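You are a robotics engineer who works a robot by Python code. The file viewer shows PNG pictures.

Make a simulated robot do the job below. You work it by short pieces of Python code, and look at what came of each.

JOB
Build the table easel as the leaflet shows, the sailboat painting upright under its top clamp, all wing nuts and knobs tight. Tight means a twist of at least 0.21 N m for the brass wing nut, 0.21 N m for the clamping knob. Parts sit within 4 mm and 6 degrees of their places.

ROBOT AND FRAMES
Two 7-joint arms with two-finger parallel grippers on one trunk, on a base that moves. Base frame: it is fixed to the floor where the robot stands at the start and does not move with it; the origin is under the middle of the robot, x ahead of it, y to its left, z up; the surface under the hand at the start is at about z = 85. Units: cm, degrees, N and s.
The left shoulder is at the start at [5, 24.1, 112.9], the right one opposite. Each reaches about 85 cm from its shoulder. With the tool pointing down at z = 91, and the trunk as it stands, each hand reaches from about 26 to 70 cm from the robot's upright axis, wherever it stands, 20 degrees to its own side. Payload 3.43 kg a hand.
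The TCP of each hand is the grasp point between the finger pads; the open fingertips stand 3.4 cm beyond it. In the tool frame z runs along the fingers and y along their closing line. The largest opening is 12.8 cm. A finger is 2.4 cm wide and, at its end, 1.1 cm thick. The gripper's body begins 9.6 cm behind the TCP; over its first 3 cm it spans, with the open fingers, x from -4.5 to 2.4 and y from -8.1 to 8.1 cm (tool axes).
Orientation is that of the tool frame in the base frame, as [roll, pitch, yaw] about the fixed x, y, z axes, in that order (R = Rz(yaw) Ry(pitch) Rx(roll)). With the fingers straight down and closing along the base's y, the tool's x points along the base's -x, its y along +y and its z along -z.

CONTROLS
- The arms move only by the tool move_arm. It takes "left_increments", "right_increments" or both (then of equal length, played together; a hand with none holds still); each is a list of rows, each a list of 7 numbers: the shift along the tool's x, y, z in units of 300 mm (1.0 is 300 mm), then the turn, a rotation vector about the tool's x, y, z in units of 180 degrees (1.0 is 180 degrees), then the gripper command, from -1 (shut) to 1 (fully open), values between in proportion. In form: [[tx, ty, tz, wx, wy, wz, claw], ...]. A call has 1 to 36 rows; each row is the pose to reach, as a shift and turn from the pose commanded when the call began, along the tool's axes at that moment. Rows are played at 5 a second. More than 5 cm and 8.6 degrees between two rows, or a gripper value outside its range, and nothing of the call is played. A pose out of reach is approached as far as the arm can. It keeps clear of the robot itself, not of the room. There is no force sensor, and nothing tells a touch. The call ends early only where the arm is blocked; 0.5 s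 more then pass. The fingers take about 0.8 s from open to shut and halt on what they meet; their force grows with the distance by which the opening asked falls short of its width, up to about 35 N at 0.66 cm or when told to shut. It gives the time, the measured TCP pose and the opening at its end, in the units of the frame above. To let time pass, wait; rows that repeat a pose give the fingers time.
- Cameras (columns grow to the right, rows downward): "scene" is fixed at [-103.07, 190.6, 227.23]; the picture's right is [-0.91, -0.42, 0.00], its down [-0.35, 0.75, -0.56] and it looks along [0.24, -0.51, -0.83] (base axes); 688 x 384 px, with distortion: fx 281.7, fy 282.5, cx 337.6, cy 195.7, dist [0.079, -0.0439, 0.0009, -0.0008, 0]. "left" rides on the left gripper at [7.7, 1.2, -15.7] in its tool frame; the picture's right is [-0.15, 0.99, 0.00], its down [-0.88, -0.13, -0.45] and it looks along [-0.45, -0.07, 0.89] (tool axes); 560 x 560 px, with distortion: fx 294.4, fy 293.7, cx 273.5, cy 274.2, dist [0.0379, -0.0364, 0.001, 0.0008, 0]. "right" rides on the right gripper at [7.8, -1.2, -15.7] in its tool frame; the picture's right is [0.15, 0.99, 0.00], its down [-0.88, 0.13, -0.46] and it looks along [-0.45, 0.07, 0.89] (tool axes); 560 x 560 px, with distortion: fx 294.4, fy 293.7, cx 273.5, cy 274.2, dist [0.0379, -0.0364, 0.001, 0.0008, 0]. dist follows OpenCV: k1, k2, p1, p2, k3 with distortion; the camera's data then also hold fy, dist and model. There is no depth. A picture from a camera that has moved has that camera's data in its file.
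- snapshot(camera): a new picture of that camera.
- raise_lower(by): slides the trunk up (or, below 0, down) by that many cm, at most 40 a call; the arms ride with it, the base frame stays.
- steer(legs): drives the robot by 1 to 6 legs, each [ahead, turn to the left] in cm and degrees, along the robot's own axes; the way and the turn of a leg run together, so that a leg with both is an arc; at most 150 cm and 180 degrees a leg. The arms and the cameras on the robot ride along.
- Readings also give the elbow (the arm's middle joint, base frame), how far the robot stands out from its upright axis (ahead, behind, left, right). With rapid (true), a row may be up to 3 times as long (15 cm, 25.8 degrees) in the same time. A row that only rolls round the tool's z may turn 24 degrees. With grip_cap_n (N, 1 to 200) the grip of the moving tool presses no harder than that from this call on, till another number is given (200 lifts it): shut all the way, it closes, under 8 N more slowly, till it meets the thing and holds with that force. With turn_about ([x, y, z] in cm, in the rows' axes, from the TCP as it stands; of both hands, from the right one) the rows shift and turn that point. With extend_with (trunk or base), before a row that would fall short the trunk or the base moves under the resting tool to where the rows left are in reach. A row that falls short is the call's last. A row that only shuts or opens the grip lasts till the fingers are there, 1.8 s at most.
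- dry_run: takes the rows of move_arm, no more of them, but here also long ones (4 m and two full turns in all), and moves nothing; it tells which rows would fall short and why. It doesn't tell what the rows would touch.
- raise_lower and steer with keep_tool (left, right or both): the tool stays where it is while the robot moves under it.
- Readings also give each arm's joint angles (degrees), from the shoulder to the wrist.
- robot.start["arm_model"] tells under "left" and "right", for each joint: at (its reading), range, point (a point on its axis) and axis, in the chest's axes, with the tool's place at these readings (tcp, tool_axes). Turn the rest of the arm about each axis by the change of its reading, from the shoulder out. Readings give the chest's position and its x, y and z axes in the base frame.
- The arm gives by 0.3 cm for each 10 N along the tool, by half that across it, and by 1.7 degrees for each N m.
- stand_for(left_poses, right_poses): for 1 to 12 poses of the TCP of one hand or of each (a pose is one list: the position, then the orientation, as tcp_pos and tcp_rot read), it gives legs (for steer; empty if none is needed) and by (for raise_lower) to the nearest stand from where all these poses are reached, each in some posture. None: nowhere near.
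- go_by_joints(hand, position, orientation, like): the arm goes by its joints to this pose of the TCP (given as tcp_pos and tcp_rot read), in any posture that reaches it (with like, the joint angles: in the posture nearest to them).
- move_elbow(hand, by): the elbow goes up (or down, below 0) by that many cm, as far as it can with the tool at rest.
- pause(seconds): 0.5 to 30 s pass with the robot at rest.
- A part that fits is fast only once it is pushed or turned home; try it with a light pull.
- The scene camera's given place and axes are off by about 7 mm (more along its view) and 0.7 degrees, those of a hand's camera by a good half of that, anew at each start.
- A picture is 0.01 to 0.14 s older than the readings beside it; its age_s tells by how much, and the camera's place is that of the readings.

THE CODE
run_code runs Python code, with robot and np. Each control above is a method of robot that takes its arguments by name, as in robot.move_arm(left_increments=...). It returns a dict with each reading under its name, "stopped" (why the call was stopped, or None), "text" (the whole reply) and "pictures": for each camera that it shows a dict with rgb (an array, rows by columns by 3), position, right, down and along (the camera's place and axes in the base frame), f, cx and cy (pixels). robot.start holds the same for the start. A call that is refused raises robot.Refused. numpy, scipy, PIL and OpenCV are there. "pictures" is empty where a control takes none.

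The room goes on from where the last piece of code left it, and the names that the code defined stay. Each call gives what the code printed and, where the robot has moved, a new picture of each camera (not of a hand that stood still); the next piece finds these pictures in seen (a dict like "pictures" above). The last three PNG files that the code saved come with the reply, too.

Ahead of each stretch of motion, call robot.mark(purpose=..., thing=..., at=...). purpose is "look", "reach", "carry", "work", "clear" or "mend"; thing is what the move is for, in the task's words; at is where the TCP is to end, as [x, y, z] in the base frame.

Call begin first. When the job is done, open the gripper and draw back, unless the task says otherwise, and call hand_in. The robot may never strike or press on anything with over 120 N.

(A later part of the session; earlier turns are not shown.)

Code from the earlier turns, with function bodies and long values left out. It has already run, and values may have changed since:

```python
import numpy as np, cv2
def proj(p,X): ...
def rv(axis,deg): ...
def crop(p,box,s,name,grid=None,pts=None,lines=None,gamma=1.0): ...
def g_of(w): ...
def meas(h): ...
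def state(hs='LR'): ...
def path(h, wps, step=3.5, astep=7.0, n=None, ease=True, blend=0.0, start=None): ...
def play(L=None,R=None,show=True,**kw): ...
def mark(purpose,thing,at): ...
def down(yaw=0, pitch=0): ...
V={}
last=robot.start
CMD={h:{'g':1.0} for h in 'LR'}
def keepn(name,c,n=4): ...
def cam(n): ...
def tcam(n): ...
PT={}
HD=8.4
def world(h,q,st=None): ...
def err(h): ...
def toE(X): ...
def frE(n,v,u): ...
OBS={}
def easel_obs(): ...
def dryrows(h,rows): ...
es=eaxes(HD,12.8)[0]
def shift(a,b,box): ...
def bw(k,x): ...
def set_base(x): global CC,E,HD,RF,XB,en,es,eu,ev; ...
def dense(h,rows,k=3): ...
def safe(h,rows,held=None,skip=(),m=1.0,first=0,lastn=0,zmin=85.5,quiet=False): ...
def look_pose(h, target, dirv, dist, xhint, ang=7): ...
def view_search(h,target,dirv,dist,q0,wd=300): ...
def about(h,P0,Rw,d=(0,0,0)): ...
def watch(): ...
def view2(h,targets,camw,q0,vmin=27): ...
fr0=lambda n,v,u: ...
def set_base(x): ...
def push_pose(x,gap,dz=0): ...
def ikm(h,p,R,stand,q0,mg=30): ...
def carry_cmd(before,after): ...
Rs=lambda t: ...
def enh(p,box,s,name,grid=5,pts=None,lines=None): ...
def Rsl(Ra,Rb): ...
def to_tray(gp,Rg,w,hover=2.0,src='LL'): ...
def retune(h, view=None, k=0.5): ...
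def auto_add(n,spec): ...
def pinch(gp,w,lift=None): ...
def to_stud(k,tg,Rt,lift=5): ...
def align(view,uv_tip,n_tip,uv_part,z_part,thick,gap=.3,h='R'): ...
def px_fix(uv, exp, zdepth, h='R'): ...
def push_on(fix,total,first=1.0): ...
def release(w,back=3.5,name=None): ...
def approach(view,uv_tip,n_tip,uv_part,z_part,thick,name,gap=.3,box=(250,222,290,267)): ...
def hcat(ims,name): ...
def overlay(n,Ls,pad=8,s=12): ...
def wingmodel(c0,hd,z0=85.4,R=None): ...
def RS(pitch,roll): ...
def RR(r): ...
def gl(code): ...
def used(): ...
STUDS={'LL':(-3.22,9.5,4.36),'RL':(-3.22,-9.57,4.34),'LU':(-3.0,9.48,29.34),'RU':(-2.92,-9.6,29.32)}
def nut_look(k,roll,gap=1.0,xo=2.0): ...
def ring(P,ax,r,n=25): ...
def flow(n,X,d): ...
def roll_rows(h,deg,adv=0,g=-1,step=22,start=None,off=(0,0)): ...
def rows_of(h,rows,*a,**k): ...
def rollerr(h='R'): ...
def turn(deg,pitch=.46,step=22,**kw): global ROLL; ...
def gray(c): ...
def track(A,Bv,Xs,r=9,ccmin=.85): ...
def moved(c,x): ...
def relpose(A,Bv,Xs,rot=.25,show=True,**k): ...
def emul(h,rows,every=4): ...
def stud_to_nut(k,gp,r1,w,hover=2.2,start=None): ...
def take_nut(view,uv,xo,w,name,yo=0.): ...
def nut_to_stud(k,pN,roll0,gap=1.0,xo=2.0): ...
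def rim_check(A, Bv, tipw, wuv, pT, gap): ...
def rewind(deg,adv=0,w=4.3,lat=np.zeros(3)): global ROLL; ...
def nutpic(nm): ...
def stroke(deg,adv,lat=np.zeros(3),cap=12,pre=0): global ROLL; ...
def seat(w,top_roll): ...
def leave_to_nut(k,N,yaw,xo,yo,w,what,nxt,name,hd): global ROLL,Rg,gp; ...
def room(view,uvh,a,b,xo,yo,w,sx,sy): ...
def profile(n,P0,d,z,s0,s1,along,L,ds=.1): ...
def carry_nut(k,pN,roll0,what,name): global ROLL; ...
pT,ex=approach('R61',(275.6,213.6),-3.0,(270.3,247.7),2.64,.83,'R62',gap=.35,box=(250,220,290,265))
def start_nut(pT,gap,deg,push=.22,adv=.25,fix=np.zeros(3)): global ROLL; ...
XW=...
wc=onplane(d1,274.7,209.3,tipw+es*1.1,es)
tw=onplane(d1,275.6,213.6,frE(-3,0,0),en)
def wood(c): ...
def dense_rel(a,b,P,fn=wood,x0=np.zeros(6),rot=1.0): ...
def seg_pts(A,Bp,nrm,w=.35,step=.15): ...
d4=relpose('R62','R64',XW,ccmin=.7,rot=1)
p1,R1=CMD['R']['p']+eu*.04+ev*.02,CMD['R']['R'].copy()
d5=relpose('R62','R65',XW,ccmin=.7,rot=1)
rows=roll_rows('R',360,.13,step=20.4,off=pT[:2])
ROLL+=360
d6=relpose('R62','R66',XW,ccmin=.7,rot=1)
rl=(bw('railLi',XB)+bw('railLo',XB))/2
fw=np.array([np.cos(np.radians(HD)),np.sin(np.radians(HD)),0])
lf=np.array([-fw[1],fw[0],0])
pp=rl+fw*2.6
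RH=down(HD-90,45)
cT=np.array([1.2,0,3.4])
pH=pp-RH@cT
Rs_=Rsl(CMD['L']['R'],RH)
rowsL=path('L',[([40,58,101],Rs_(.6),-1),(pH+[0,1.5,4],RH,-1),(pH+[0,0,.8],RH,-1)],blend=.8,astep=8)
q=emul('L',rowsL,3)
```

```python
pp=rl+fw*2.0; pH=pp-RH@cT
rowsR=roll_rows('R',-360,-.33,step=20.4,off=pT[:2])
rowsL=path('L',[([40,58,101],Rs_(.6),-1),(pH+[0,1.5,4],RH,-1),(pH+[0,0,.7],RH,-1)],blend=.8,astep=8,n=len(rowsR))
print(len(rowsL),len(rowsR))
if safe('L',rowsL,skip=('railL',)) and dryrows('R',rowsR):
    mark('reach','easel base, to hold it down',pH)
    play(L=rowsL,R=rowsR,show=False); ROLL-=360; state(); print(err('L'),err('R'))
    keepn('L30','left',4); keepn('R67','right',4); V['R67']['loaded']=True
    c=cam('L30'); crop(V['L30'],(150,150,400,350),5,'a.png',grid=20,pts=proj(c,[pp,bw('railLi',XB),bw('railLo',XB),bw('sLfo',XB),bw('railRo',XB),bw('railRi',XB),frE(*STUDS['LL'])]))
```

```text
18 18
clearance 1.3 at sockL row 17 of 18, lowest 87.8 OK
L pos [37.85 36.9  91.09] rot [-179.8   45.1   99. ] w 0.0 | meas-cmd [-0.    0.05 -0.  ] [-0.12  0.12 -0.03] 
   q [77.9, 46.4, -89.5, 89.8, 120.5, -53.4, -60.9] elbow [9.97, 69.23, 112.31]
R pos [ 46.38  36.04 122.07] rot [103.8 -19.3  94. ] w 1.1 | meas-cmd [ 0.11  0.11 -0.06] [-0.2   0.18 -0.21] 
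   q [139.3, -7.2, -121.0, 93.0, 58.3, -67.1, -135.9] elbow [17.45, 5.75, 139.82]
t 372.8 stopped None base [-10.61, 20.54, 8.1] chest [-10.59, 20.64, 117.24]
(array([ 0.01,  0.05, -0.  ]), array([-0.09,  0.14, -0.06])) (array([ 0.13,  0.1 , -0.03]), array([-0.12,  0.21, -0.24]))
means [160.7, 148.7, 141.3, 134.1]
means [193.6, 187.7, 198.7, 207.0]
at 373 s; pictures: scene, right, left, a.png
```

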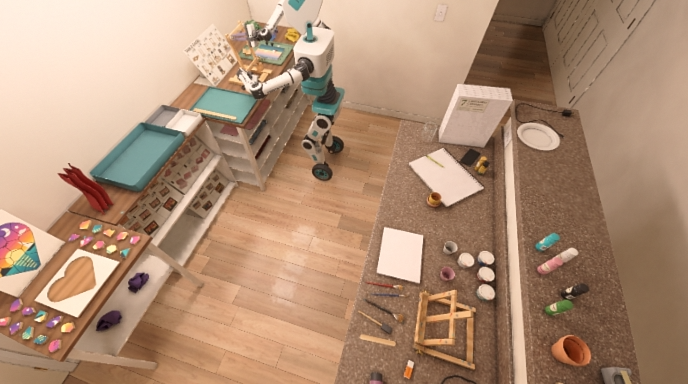

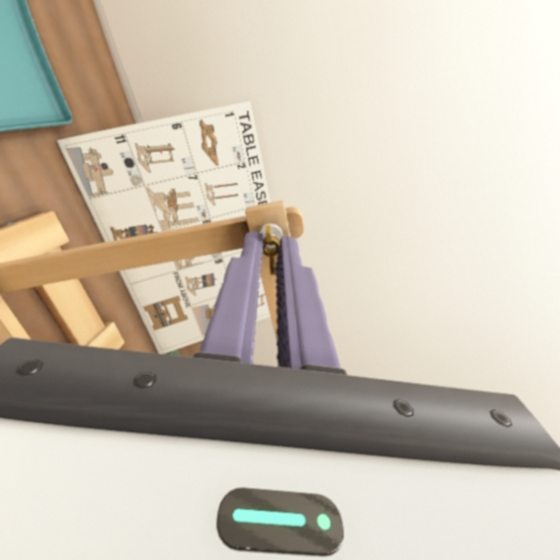

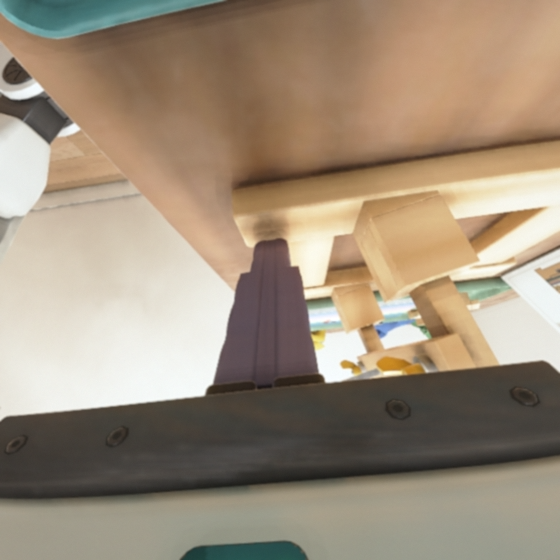

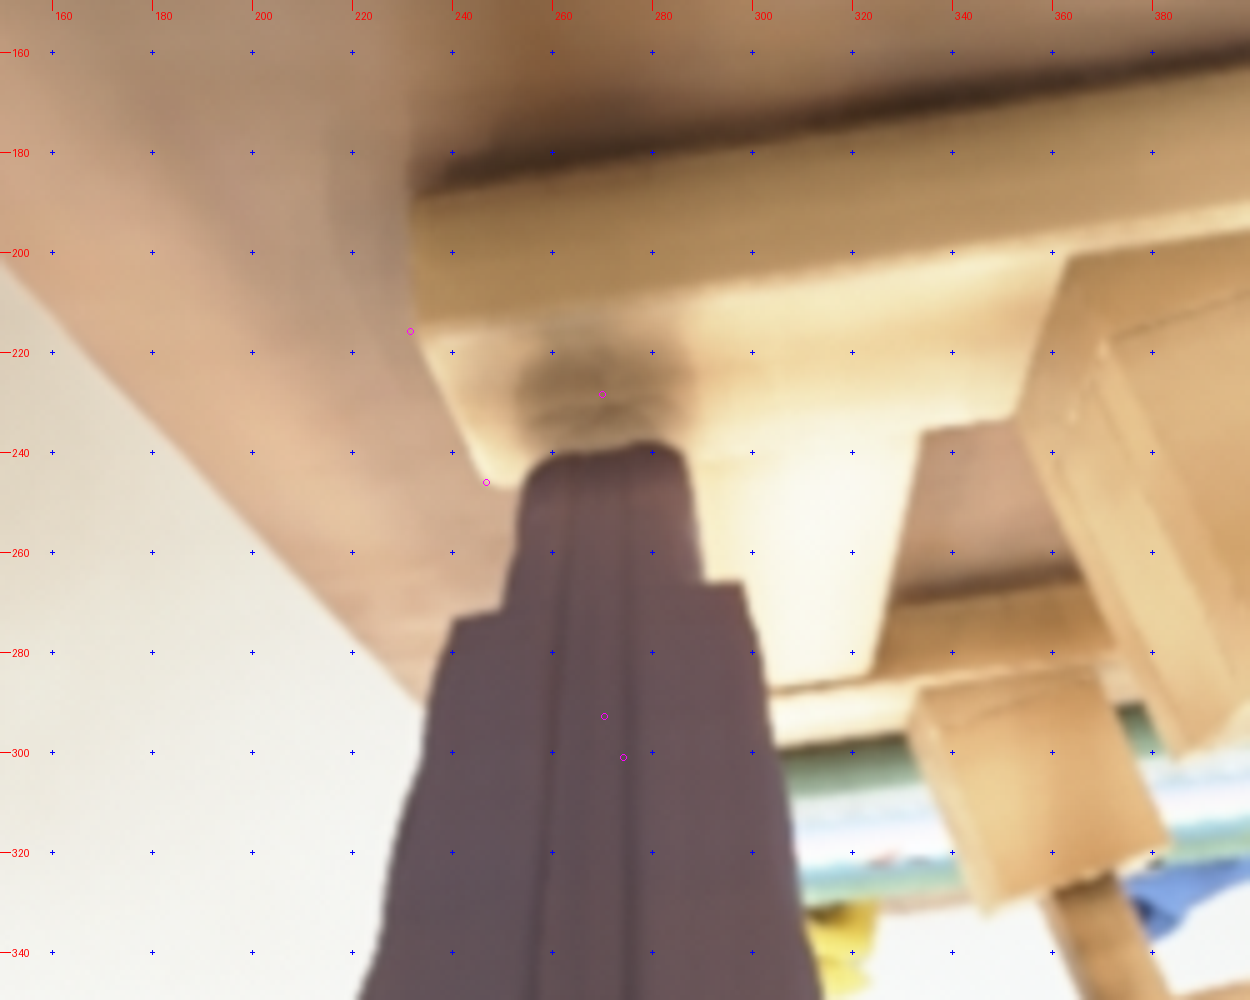

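```python
pL=CMD['L']['p'].copy()
mark('work','hold the easel base down',pL-[0,0,1.02])
play(L=[(pL-[0,0,s],RH,-1) for s in (.45,.8,1.02)],show=False); print('left',meas('L')[0]-CMD['L']['p'])
keepn('L31','left',4); keepn('R68','right',5); V['R68']['loaded']=True
print([shift(V['L30'],V['L31'],b) for b in [(300,150,400,215),(330,290,400,340),(10,0,200,50)]], flow('L30',pp+fw*5+lf*2.3,np.array([0,0,-1.02])))
enh(V['R67'],(255,218,287,262),16,'t1.png'); enh(V['R68'],(255,218,287,262),16,'t2.png'); hcat(['t1.png','t2.png'],'a.png')
```

```text
left [-0.11  0.08  0.48]
means [156.4, 141.5, 157.2, 145.4]
means [191.1, 188.8, 175.1, 210.6, 194.6]
Traceback (most recent call last):
  File "code166", line 5, in <module>
    print([shift(V['L30'],V['L31'],b) for b in [(300,150,400,215),(330,290,400,340),(10,0,200,50)]], flow('L30',pp+fw*5+lf*2.3,np.array([0,0,-1.02])))
           ~~~~~^^^^^^^^^^^^^^^^^^^^^
  File "code55", line 5, in shift
    cc,W=cv2.findTransformECC(f(a),f(b),W,cv2.MOTION_TRANSLATION,(3,50,1e-5),None,1); return W[:,2].round(2),round(cc,3)
         ~~~~~~~~~~~~~~~~~~~~^^^^^^^^^^^^^^^^^^^^^^^^^^^^^^^^^^^^^^^^^^^^^^^^^^^^^^^
cv2.error: OpenCV(4.12.0) /io/opencv/modules/video/src/ecc.cpp:589: error: (-7:Iterations do not converge) The algorithm stopped before its convergence. The correlation is going to be minimized. Images may be uncorrelated or non-overlapped in function 'findTransformECC'
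at 374 s; pictures: scene, left
```

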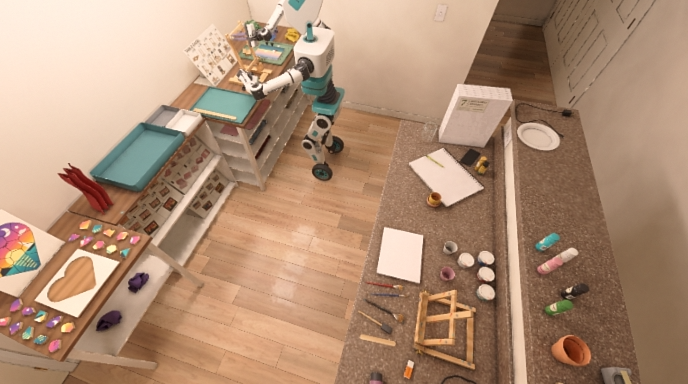

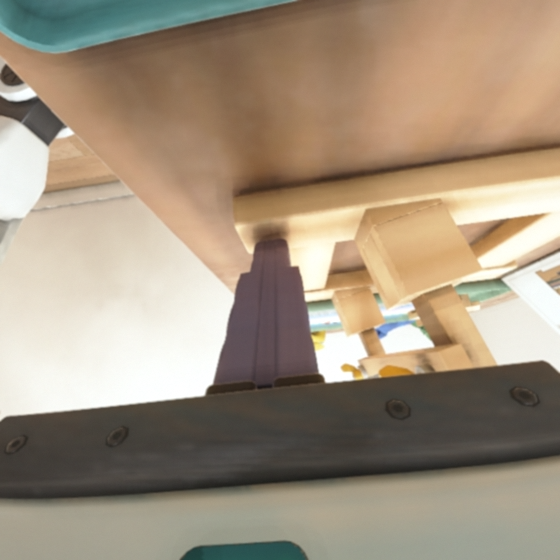

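```python
enh(V['R67'],(255,218,287,262),16,'t1.png'); enh(V['R68'],(255,218,287,262),16,'t2.png'); hcat(['t1.png','t2.png'],'a.png')
print(shift(V['R67'],V['R68'],(243,198,306,226)))
d8=relpose('R62','R68',XW,ccmin=.7,rot=1); print('nut base',toE(d8['tp']+d8['tR']@pT))
Rn=rv([0,0,1],-11)@np.diag([1,-1,-1.]); hcat([overlay(tcam('R61'),wingmodel(pT,0,R=Rn),s=12)],'b.png')
```

```text
(array([-0.96, -0.3 ], dtype=float32), 0.933)
R68 9 pts rms 0.05 corr [ 0.12 -0.07  0.04] [0.01 0.14 0.01] nut base [-2.74  8.84 29.37]
nut base [-2.89  9.29 29.55]
at 374 s; pictures: t2.png, a.png, b.png
```

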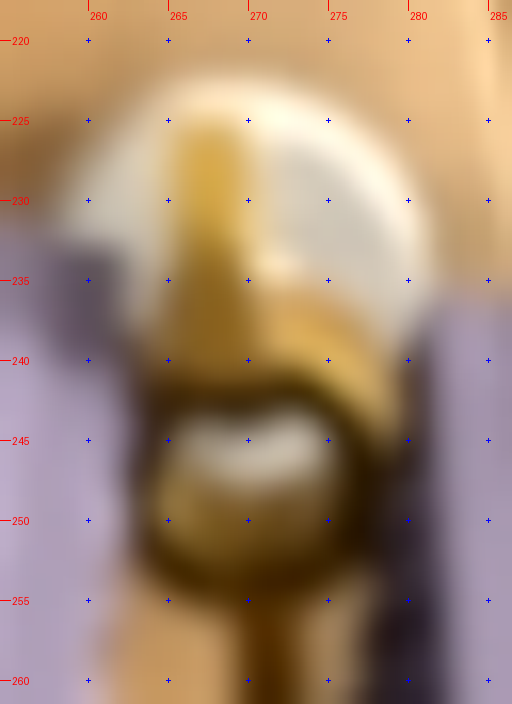

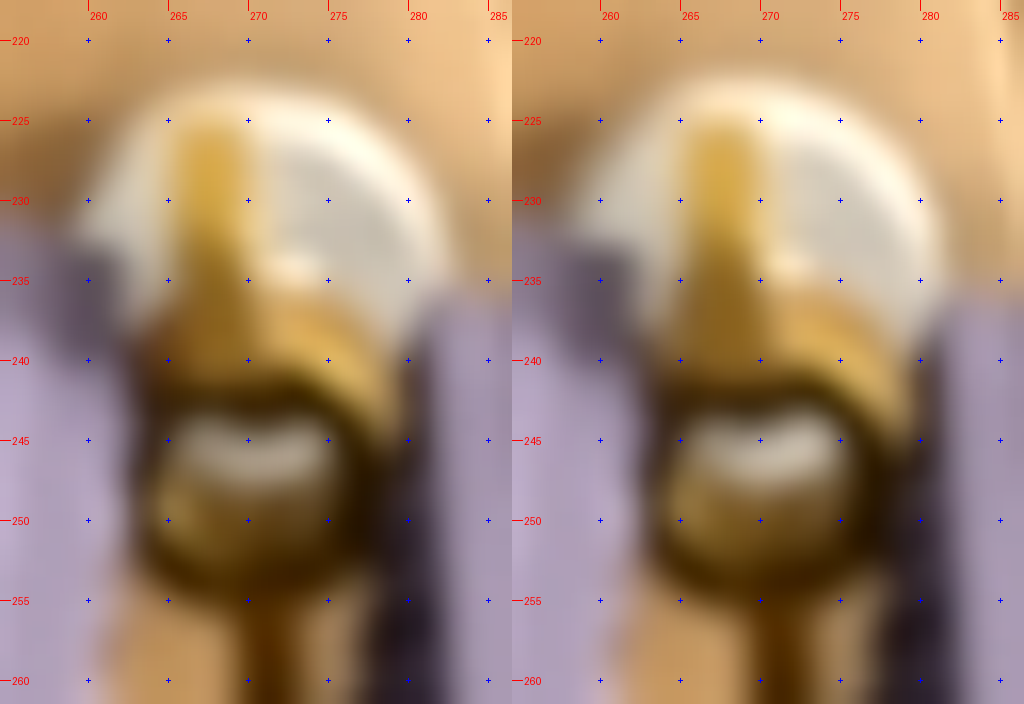

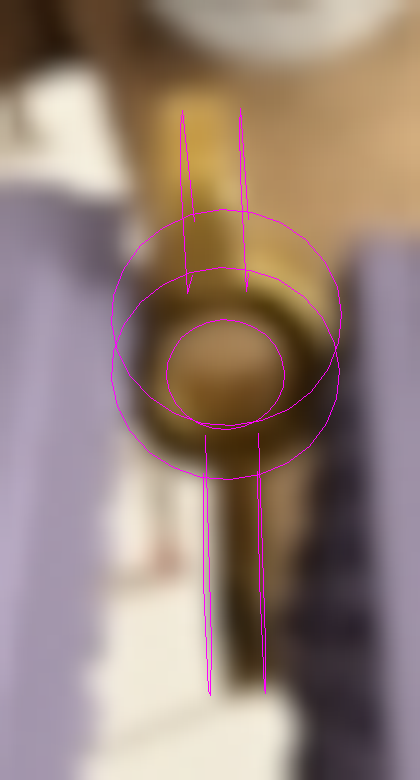

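```python
mark('work','third wing nut: screw it onto the upper left stud',CMD['R']['p']+es*1.3)
start_nut(pT,.26,358,push=.22,adv=.2,fix=CMD['R']['R']@np.array([0,-.1,0]))
keepn('R69','right',6); V['R69']['loaded']=True
d9=relpose('R62','R69',XW,ccmin=.7,rot=1); print('nut base',toE(d9['tp']+d9['tR']@pT),'left',meas('L')[0]-CMD['L']['p'])
enh(V['R69'],(255,218,287,262),16,'t1.png'); hcat(['t2.png','t1.png'],'a.png')
```

```text
turned to 108 w 1.1 [65.5, -15.9, -46.8, 91.9, -19.1, -94.5, 152.2] [ 0.1   0.03 -0.02] None
means [191.8, 192.2, 182.8, 182.5, 199.2, 190.3]
R69 9 pts rms 0.09 corr [0.13 0.01 0.13] [-0.17  0.04  0.07] nut base [-1.99  8.86 29.27]
nut base [-2.14  9.32 29.44] left [ 0.09 -0.16  0.51]
at 380 s; pictures: scene, right, t1.png, a.png
```

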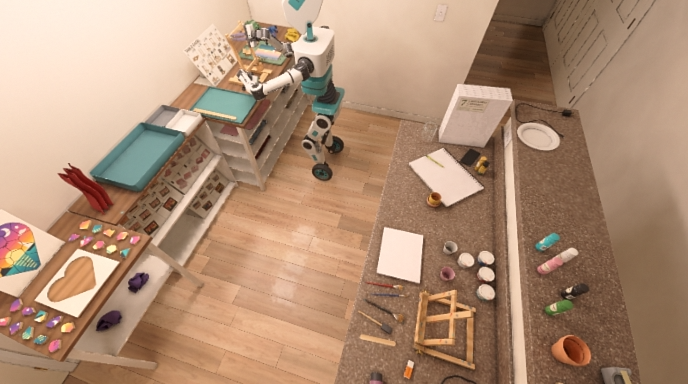

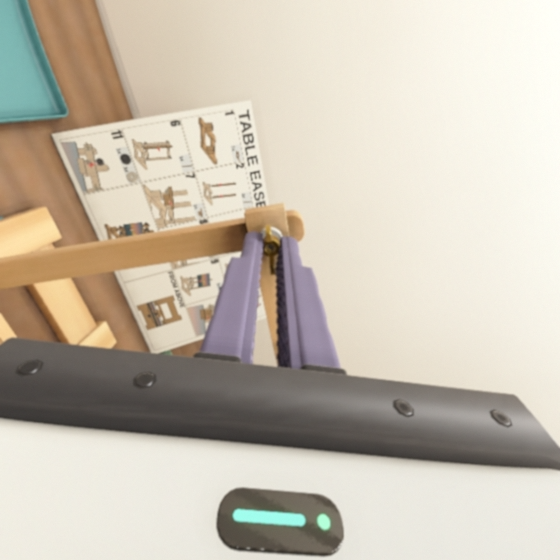

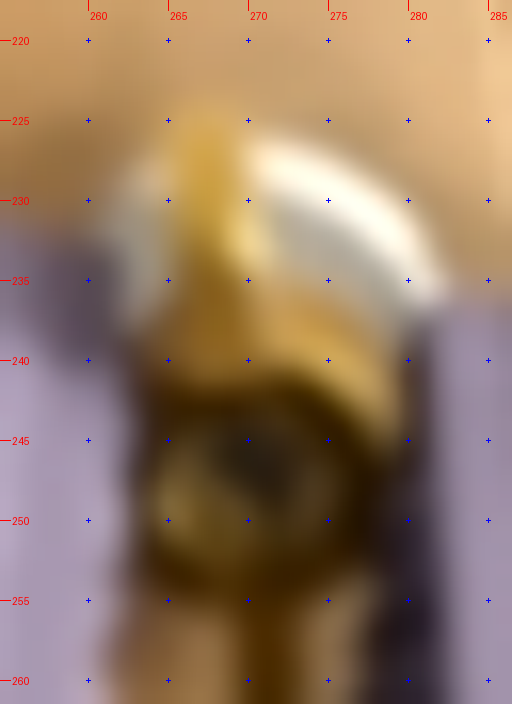

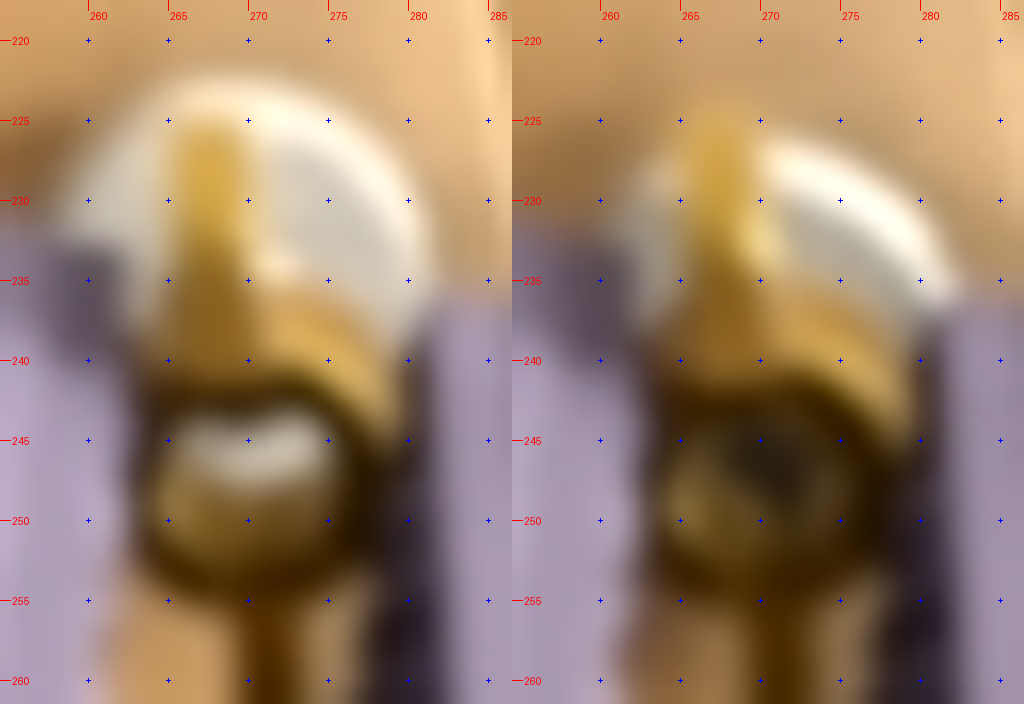

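```python
def rewind(deg,adv=0,w=4.3,lat=np.zeros(3)):
    global ROLL
    g=g_of(w); p,R=CMD['R']['p'].copy(),CMD['R']['R'].copy()
    rr=roll_rows('R',-deg,adv,g=g,step=23.5); n=max(4,int(np.ceil(np.linalg.norm(lat)/.12)))
    rows=[(p,R,g)]+[(a+lat*min(1,(i+1)/n),b,c_) for i,(a,b,c_) in enumerate(rr)]
    assert dryrows('R',rows)
    play(R=rows,show=False); ROLL-=deg; print('rewound to',ROLL,'q',last['right_joint angles'],err('R')[0],last['stopped'])
rewind(364,-.17,lat=CMD['R']['R']@np.array([pT[0],pT[1],0]))
hcat([nutpic('R70')],'a.png')
```

```text
rewound to -256 q [139.0, -8.7, -122.3, 91.2, 58.5, -65.6, -141.5] [ 0.13  0.13 -0.1 ] None
means [203.0, 198.6, 188.5, 187.8, 185.0, 185.4]
at 385 s; pictures: scene, right, t.png, a.png
```

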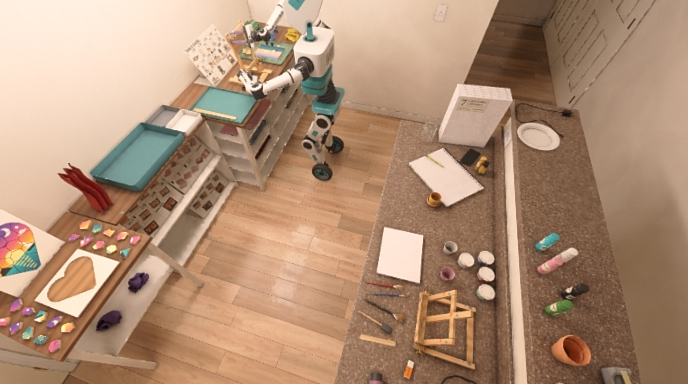

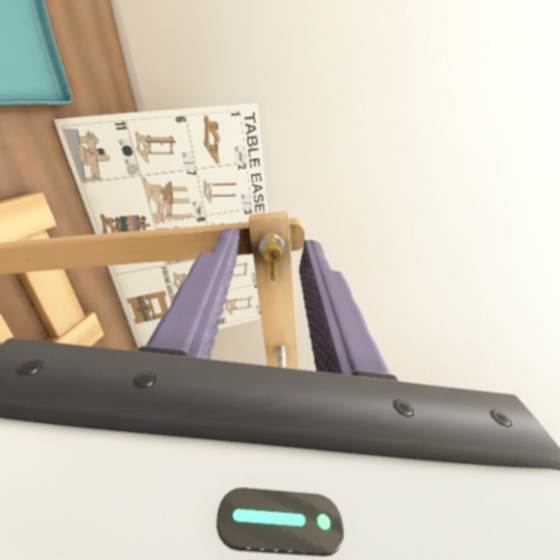

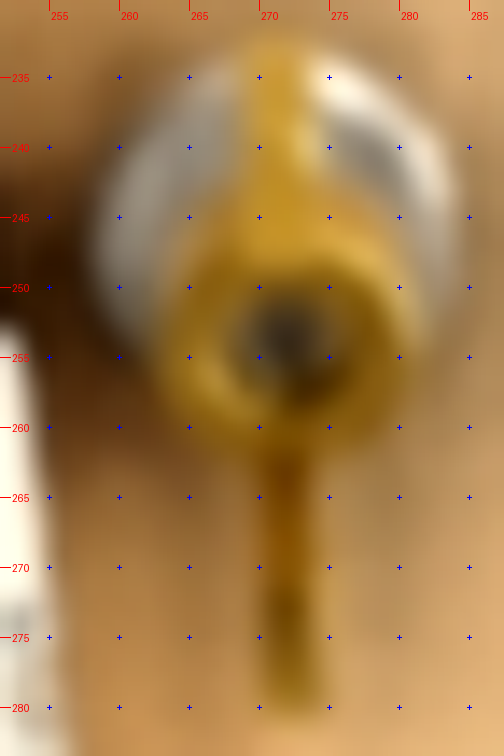

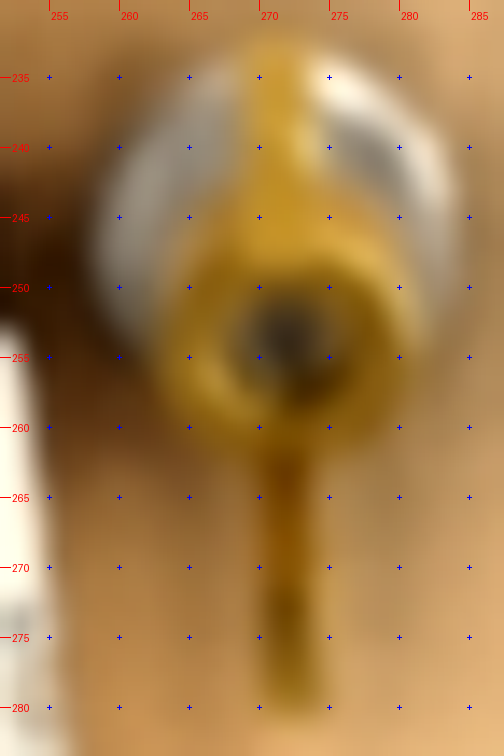

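```python
ims=[]
w=stroke(366,.12,lat=CMD['R']['R']@np.array([-.02,.16,0]))
if w<1.23:
    rewind(364); ims.append(nutpic('R71'))
    w=stroke(364,.12)
    if w<1.23: rewind(364); ims.append(nutpic('R72'))
hcat(ims,'a.png')
```

```text
turned to 110 w 3.24 j7 153.7 [0.15 0.09 0.05] rollerr 0.15 None
Traceback (most recent call last):
  File "code170", line 7, in <module>
    hcat(ims,'a.png')
    ~~~~^^^^^^^^^^^^^
  File "code109", line 7, in hcat
    im=Image.new('RGB',(sum(i.width for i in ims),max(i.height for i in ims))); x=0
                                                  ~~~^^^^^^^^^^^^^^^^^^^^^^^
ValueError: max() iterable argument is empty
at 390 s; pictures: scene, right
```

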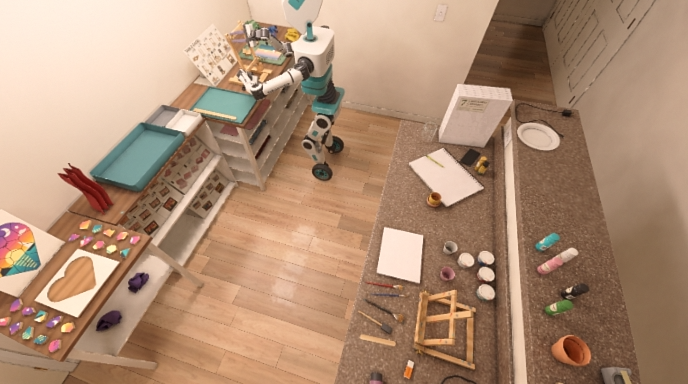

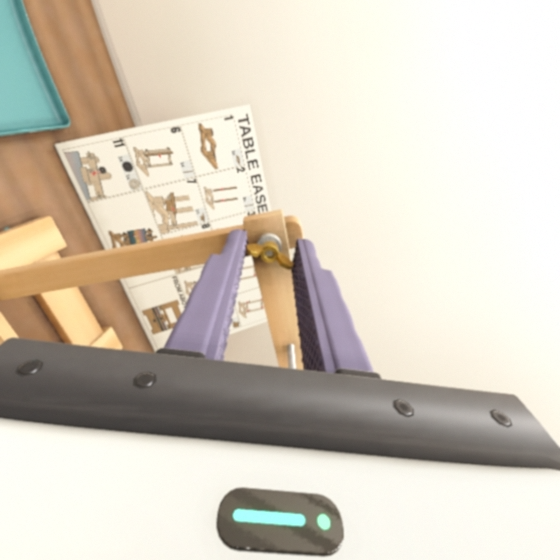

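```python
def stroke(deg,adv,lat=np.zeros(3),cap=12,pre=0):
    global ROLL
    p,R=CMD['R']['p'].copy(),CMD['R']['R'].copy(); rows=[]
    if pre: rows=roll_rows('R',pre,0,g=CMD['R']['g'],step=23.5); R=rows[-1][1]
    if np.linalg.norm(lat)>0: rows.append((p+lat,R,CMD['R']['g']))
    rows=rows+[(p+lat,R,-1)]+roll_rows('R',deg,adv,step=23.5,start=(p+lat,R))
    assert dryrows('R',rows)
    play(R=rows,show=False,grip_cap_n=cap); ROLL+=deg+pre
    print('turned to',ROLL,'w',last['right_gripper_width'],'j7',last['right_joint angles'][6],err('R')[0],'rollerr %.2f'%rollerr(),last['stopped'])
    return last['right_gripper_width']
rewind(264); hcat([nutpic('R71')],'a.png')
```

```text
rewound to -154 q [122.7, -1.5, -105.5, 90.8, 44.3, -80.2, -51.9] [ 0.19  0.12 -0.04] None
means [180.4, 193.3, 187.2, 193.6, 197.6, 182.2]
at 394 s; pictures: scene, right, t.png, a.png
```

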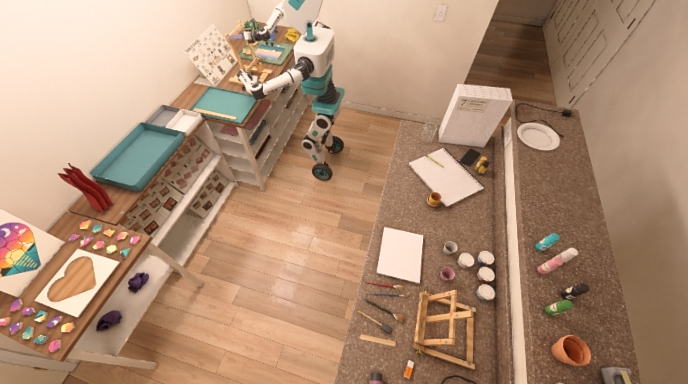

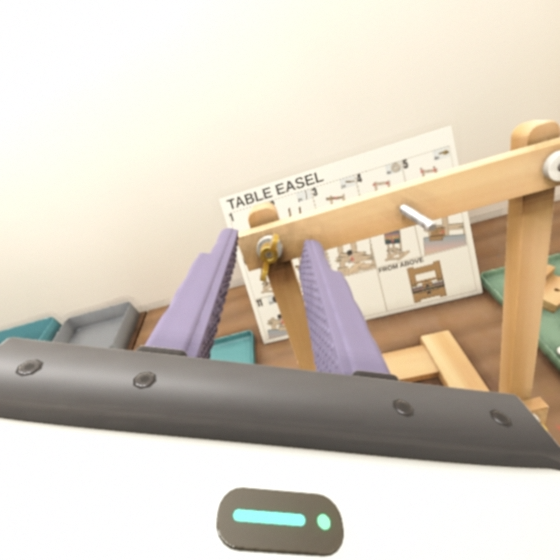

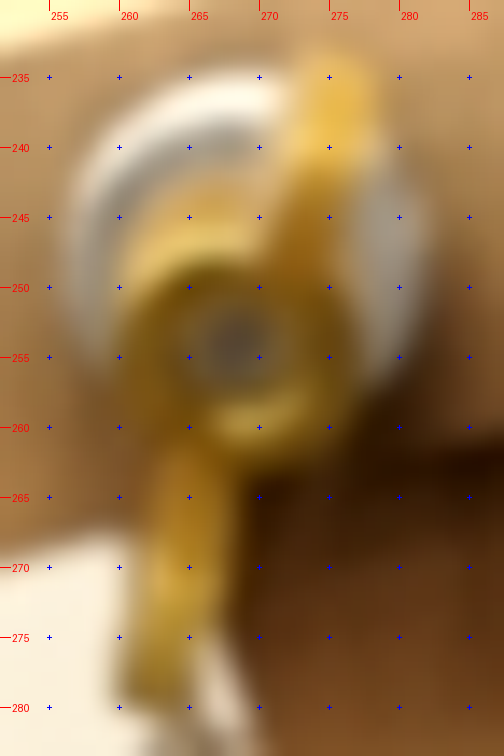

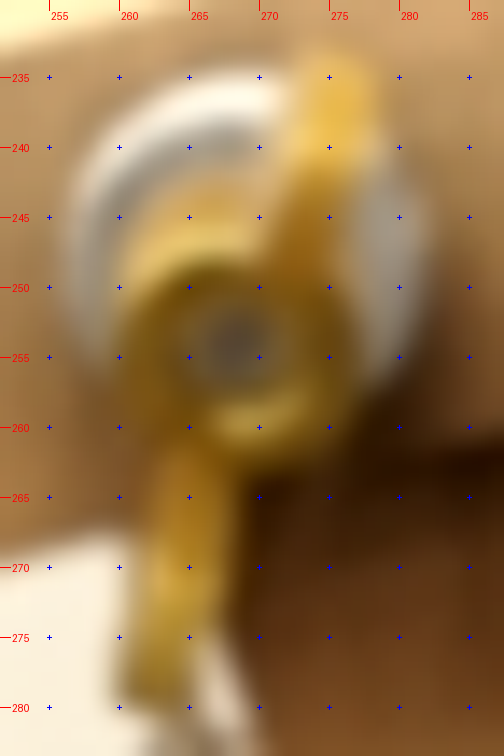

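```python
ims=[]
w=stroke(266,.06)
if w<1.23:
    rewind(362); ims.append(nutpic('R72'))
    w=stroke(362,.12)
    if w<1.23: rewind(362); ims.append(nutpic('R73'))
if ims: hcat(ims,'a.png')
```

```text
turned to 112 w 1.12 j7 155.8 [ 0.17  0.07 -0.02] rollerr 0.16 None
rewound to -250 q [138.7, -8.3, -121.9, 90.5, 58.6, -65.6, -136.5] [0.18 0.14 0.18] None
means [199.7, 181.4, 190.2, 200.9, 188.3, 188.1]
turned to 112 w 1.12 j7 155.6 [ 0.    0.1  -0.07] rollerr 0.01 None
rewound to -250 q [139.2, -8.8, -122.8, 90.8, 58.5, -65.0, -135.5] [ 0.16 -0.01 -0.  ] None
means [195.1, 189.5, 197.0, 199.5, 195.7, 184.3]
at 418 s; pictures: scene, right, t.png, a.png
```

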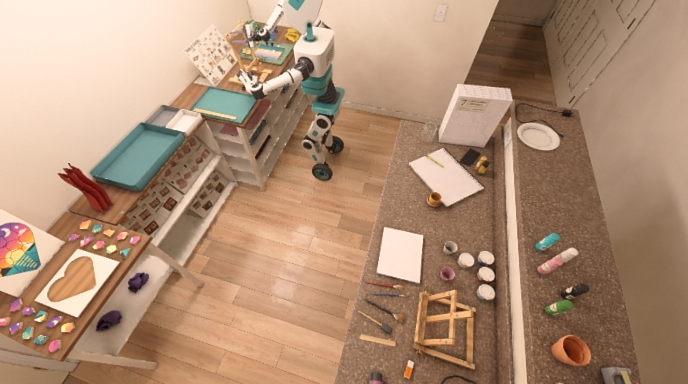

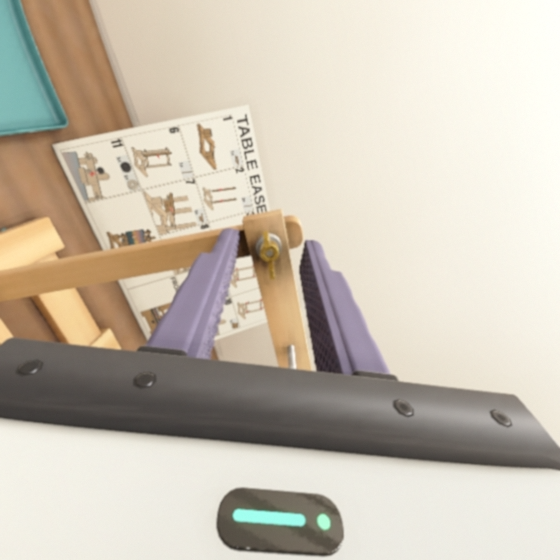

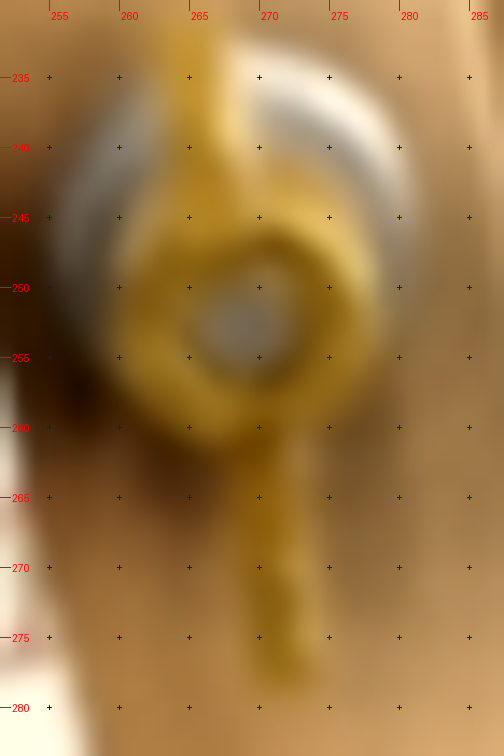

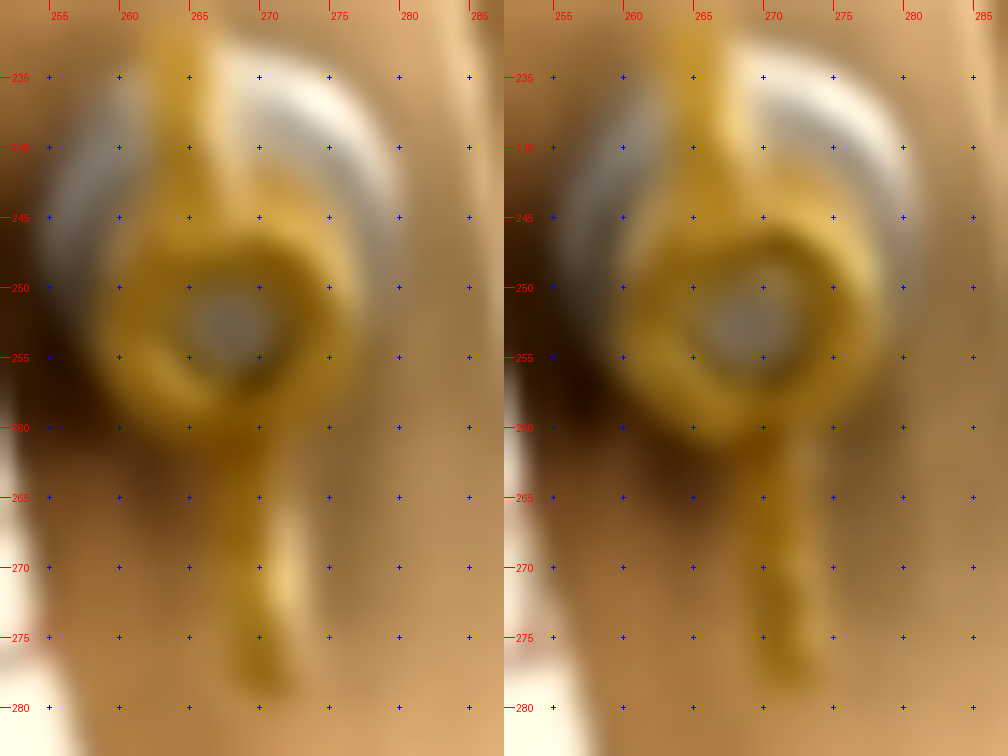

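```python
w=stroke(270,.07,cap=10)
w=seat(w,116)
if w<1.25 and rollerr()>-.2:
    rewind(278+0*0 if False else 366-180); im=nutpic('R74')
    w=stroke(46,.02,cap=10); w=seat(w,116)
keepn('R75','right',5); V['R75']['loaded']=True
enh(V['R75'],(250,225,290,285),12,'a.png')
```

```text
turned to 20 w 1.1 j7 88.4 [-0.05  0.1   0.06] rollerr 0.22 None
roll 66 w 1.10 rollerr -0.12 j7 122 err [0.03 0.07 0.05] None
roll 112 w 1.10 rollerr -0.18 j7 156 err [ 0.14  0.16 -0.09] None
rewound to -74 q [106.6, 0.7, -89.1, 90.7, 29.3, -89.7, 14.8] [ 0.01  0.02 -0.  ] None
means [165.9, 179.7, 178.7, 175.8, 163.8, 176.6]
turned to -28 w 1.14 j7 51.6 [ 0.04  0.05 -0.01] rollerr 0.15 None
roll 18 w 1.18 rollerr -0.46 j7 86 err [0.01 0.01 0.01] None
roll 38 w 1.27 rollerr -0.62 j7 101 err [ 0.09  0.13 -0.03] None
means [178.6, 172.2, 161.5, 164.2, 176.4]
at 434 s; pictures: scene, right, t.png, a.png
```

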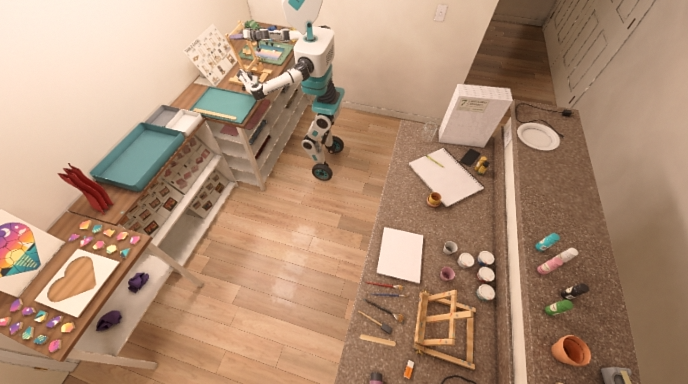

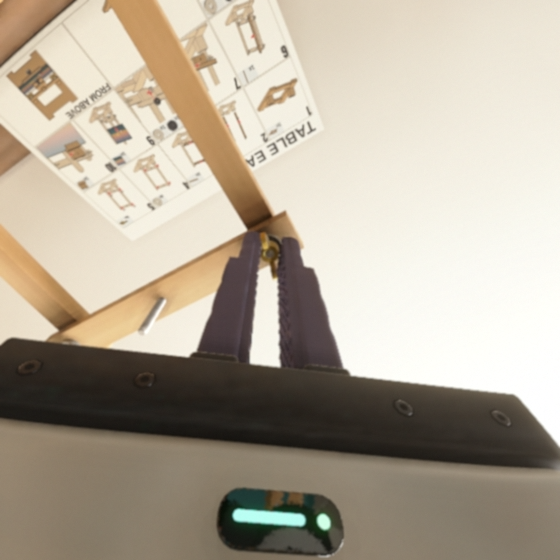

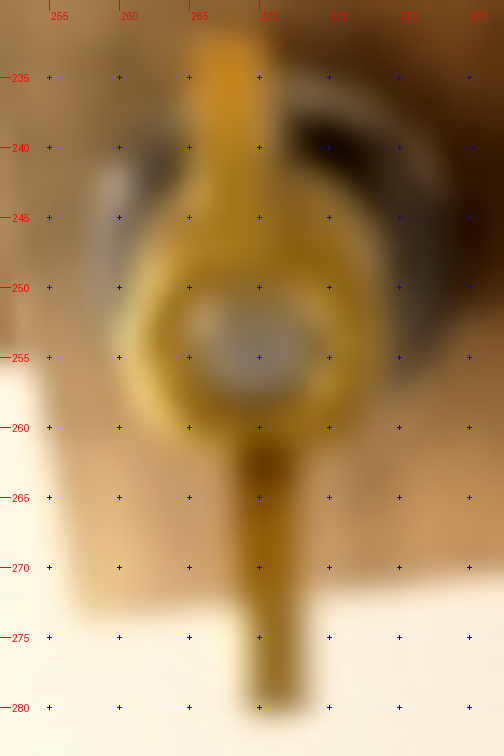

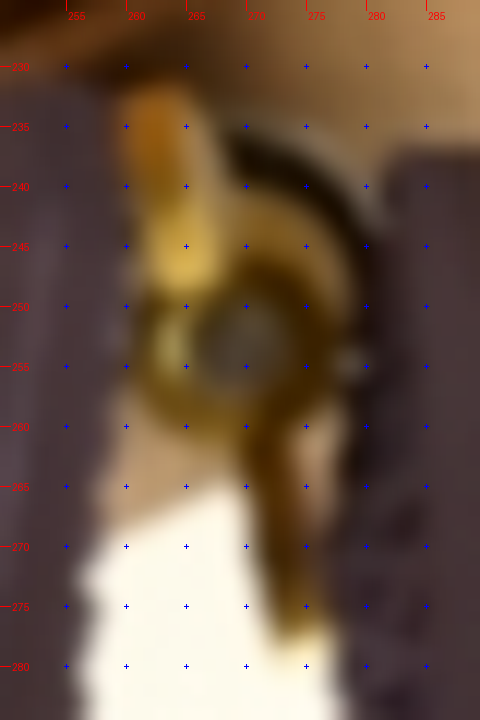

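```python
w=turn(9,pitch=.12,grip_cap_n=13)
OBS['nLU']=(frE(-3.4,9.4,29.4),frE(-2.8,9.4,29.4),1.7)
if w>1.28:
    try: leave_to_nut('LU',PT['N2'],195,0,.05,1.85,'third wing nut','fourth wing nut','R76',23)
    except AssertionError: print('path not safe')
```

```text
roll 47 w 1.45 rollerr -1.19 j7 107 err [ 0.14  0.13 -0.02] None
clearance 3.0 at nLU row 3 of 35, lowest 87.8 OK
R pos [55.8   3.38 91.16] rot [-179.9    0.1   14.8] w 1.82 | meas-cmd [ 0.13  0.25 -0.04] [ 0.07  0.12 -0.2 ] 
   q [86.4, 22.4, -87.1, 41.1, 86.8, -88.6, -168.2] elbow [28.12, -8.53, 115.87]
t 444.0 stopped None base [-10.61, 20.54, 8.1] chest [-10.68, 20.64, 117.36]
means [176.9, 178.3, 179.1, 190.7]
at 444 s; pictures: scene, right, t.png, a.png
```

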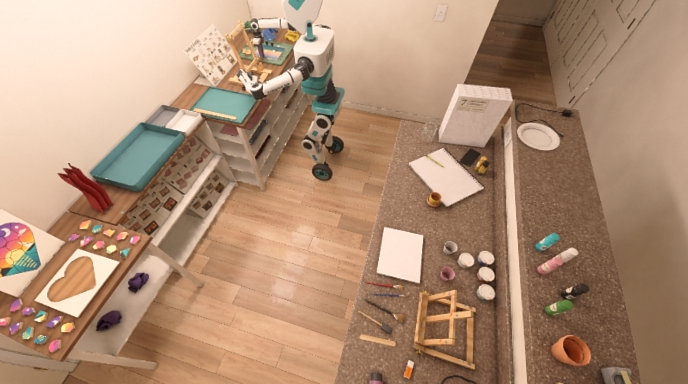

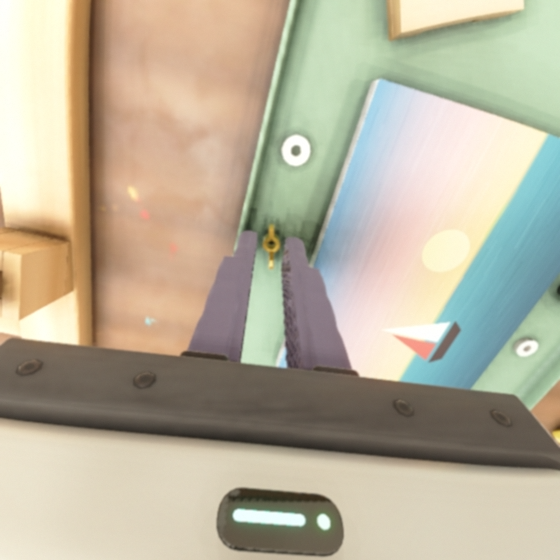

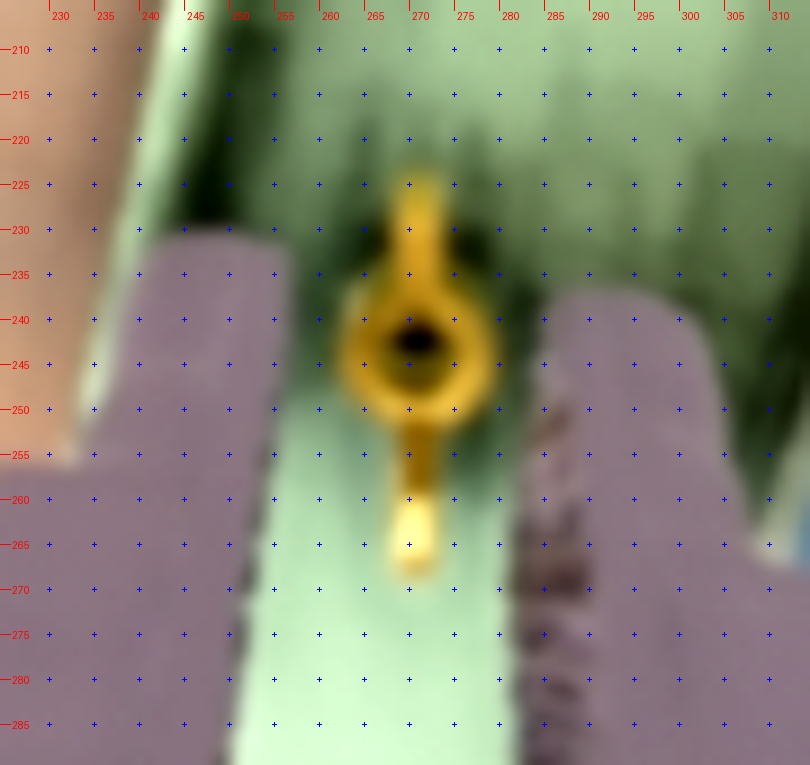

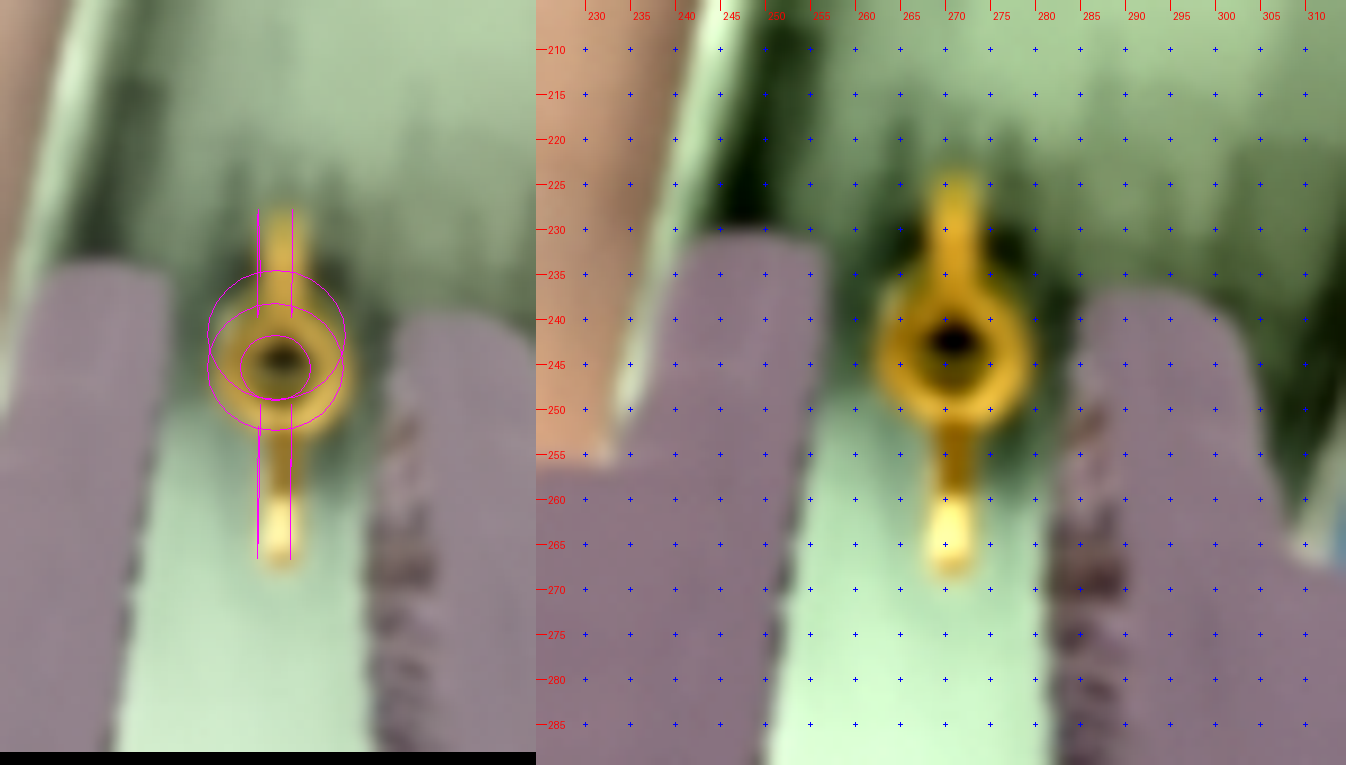

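```python
if room('R76',(270.9,244.3),(248.3,206),(242.5,228),-.1,.08,1.84,1,-1)>.08:
    take_nut('R76',(270.9,244.3),-.1,1.85,'R77',yo=.08)
```

```text
rim to hole 2.29 to corner 0.21
retune [ 0.08  0.12 -0.04] [ 0.11  0.13 -0.11]
hole [55.63  3.09 86.23] off [ 0.04  0.06 -0.02]
(array([ 0.03,  0.13, -0.07]), array([ 0.09,  0.08, -0.15]))
R pos [55.48  3.03 88.98] rot [-179.9    0.    14.8] w 1.09 | meas-cmd [-0.03  0.1  -0.03] [ 0.06 -0.01 -0.17] 
   q [84.2, 23.2, -86.9, 42.1, 86.0, -86.6, -167.8] elbow [27.79, -8.55, 114.34]
t 445.9 stopped None base [-10.61, 20.54, 8.1] chest [-10.68, 20.64, 117.36]
means [181.5, 170.8, 168.6, 154.2, 177.7]
at 446 s; pictures: scene, right, a.png
```

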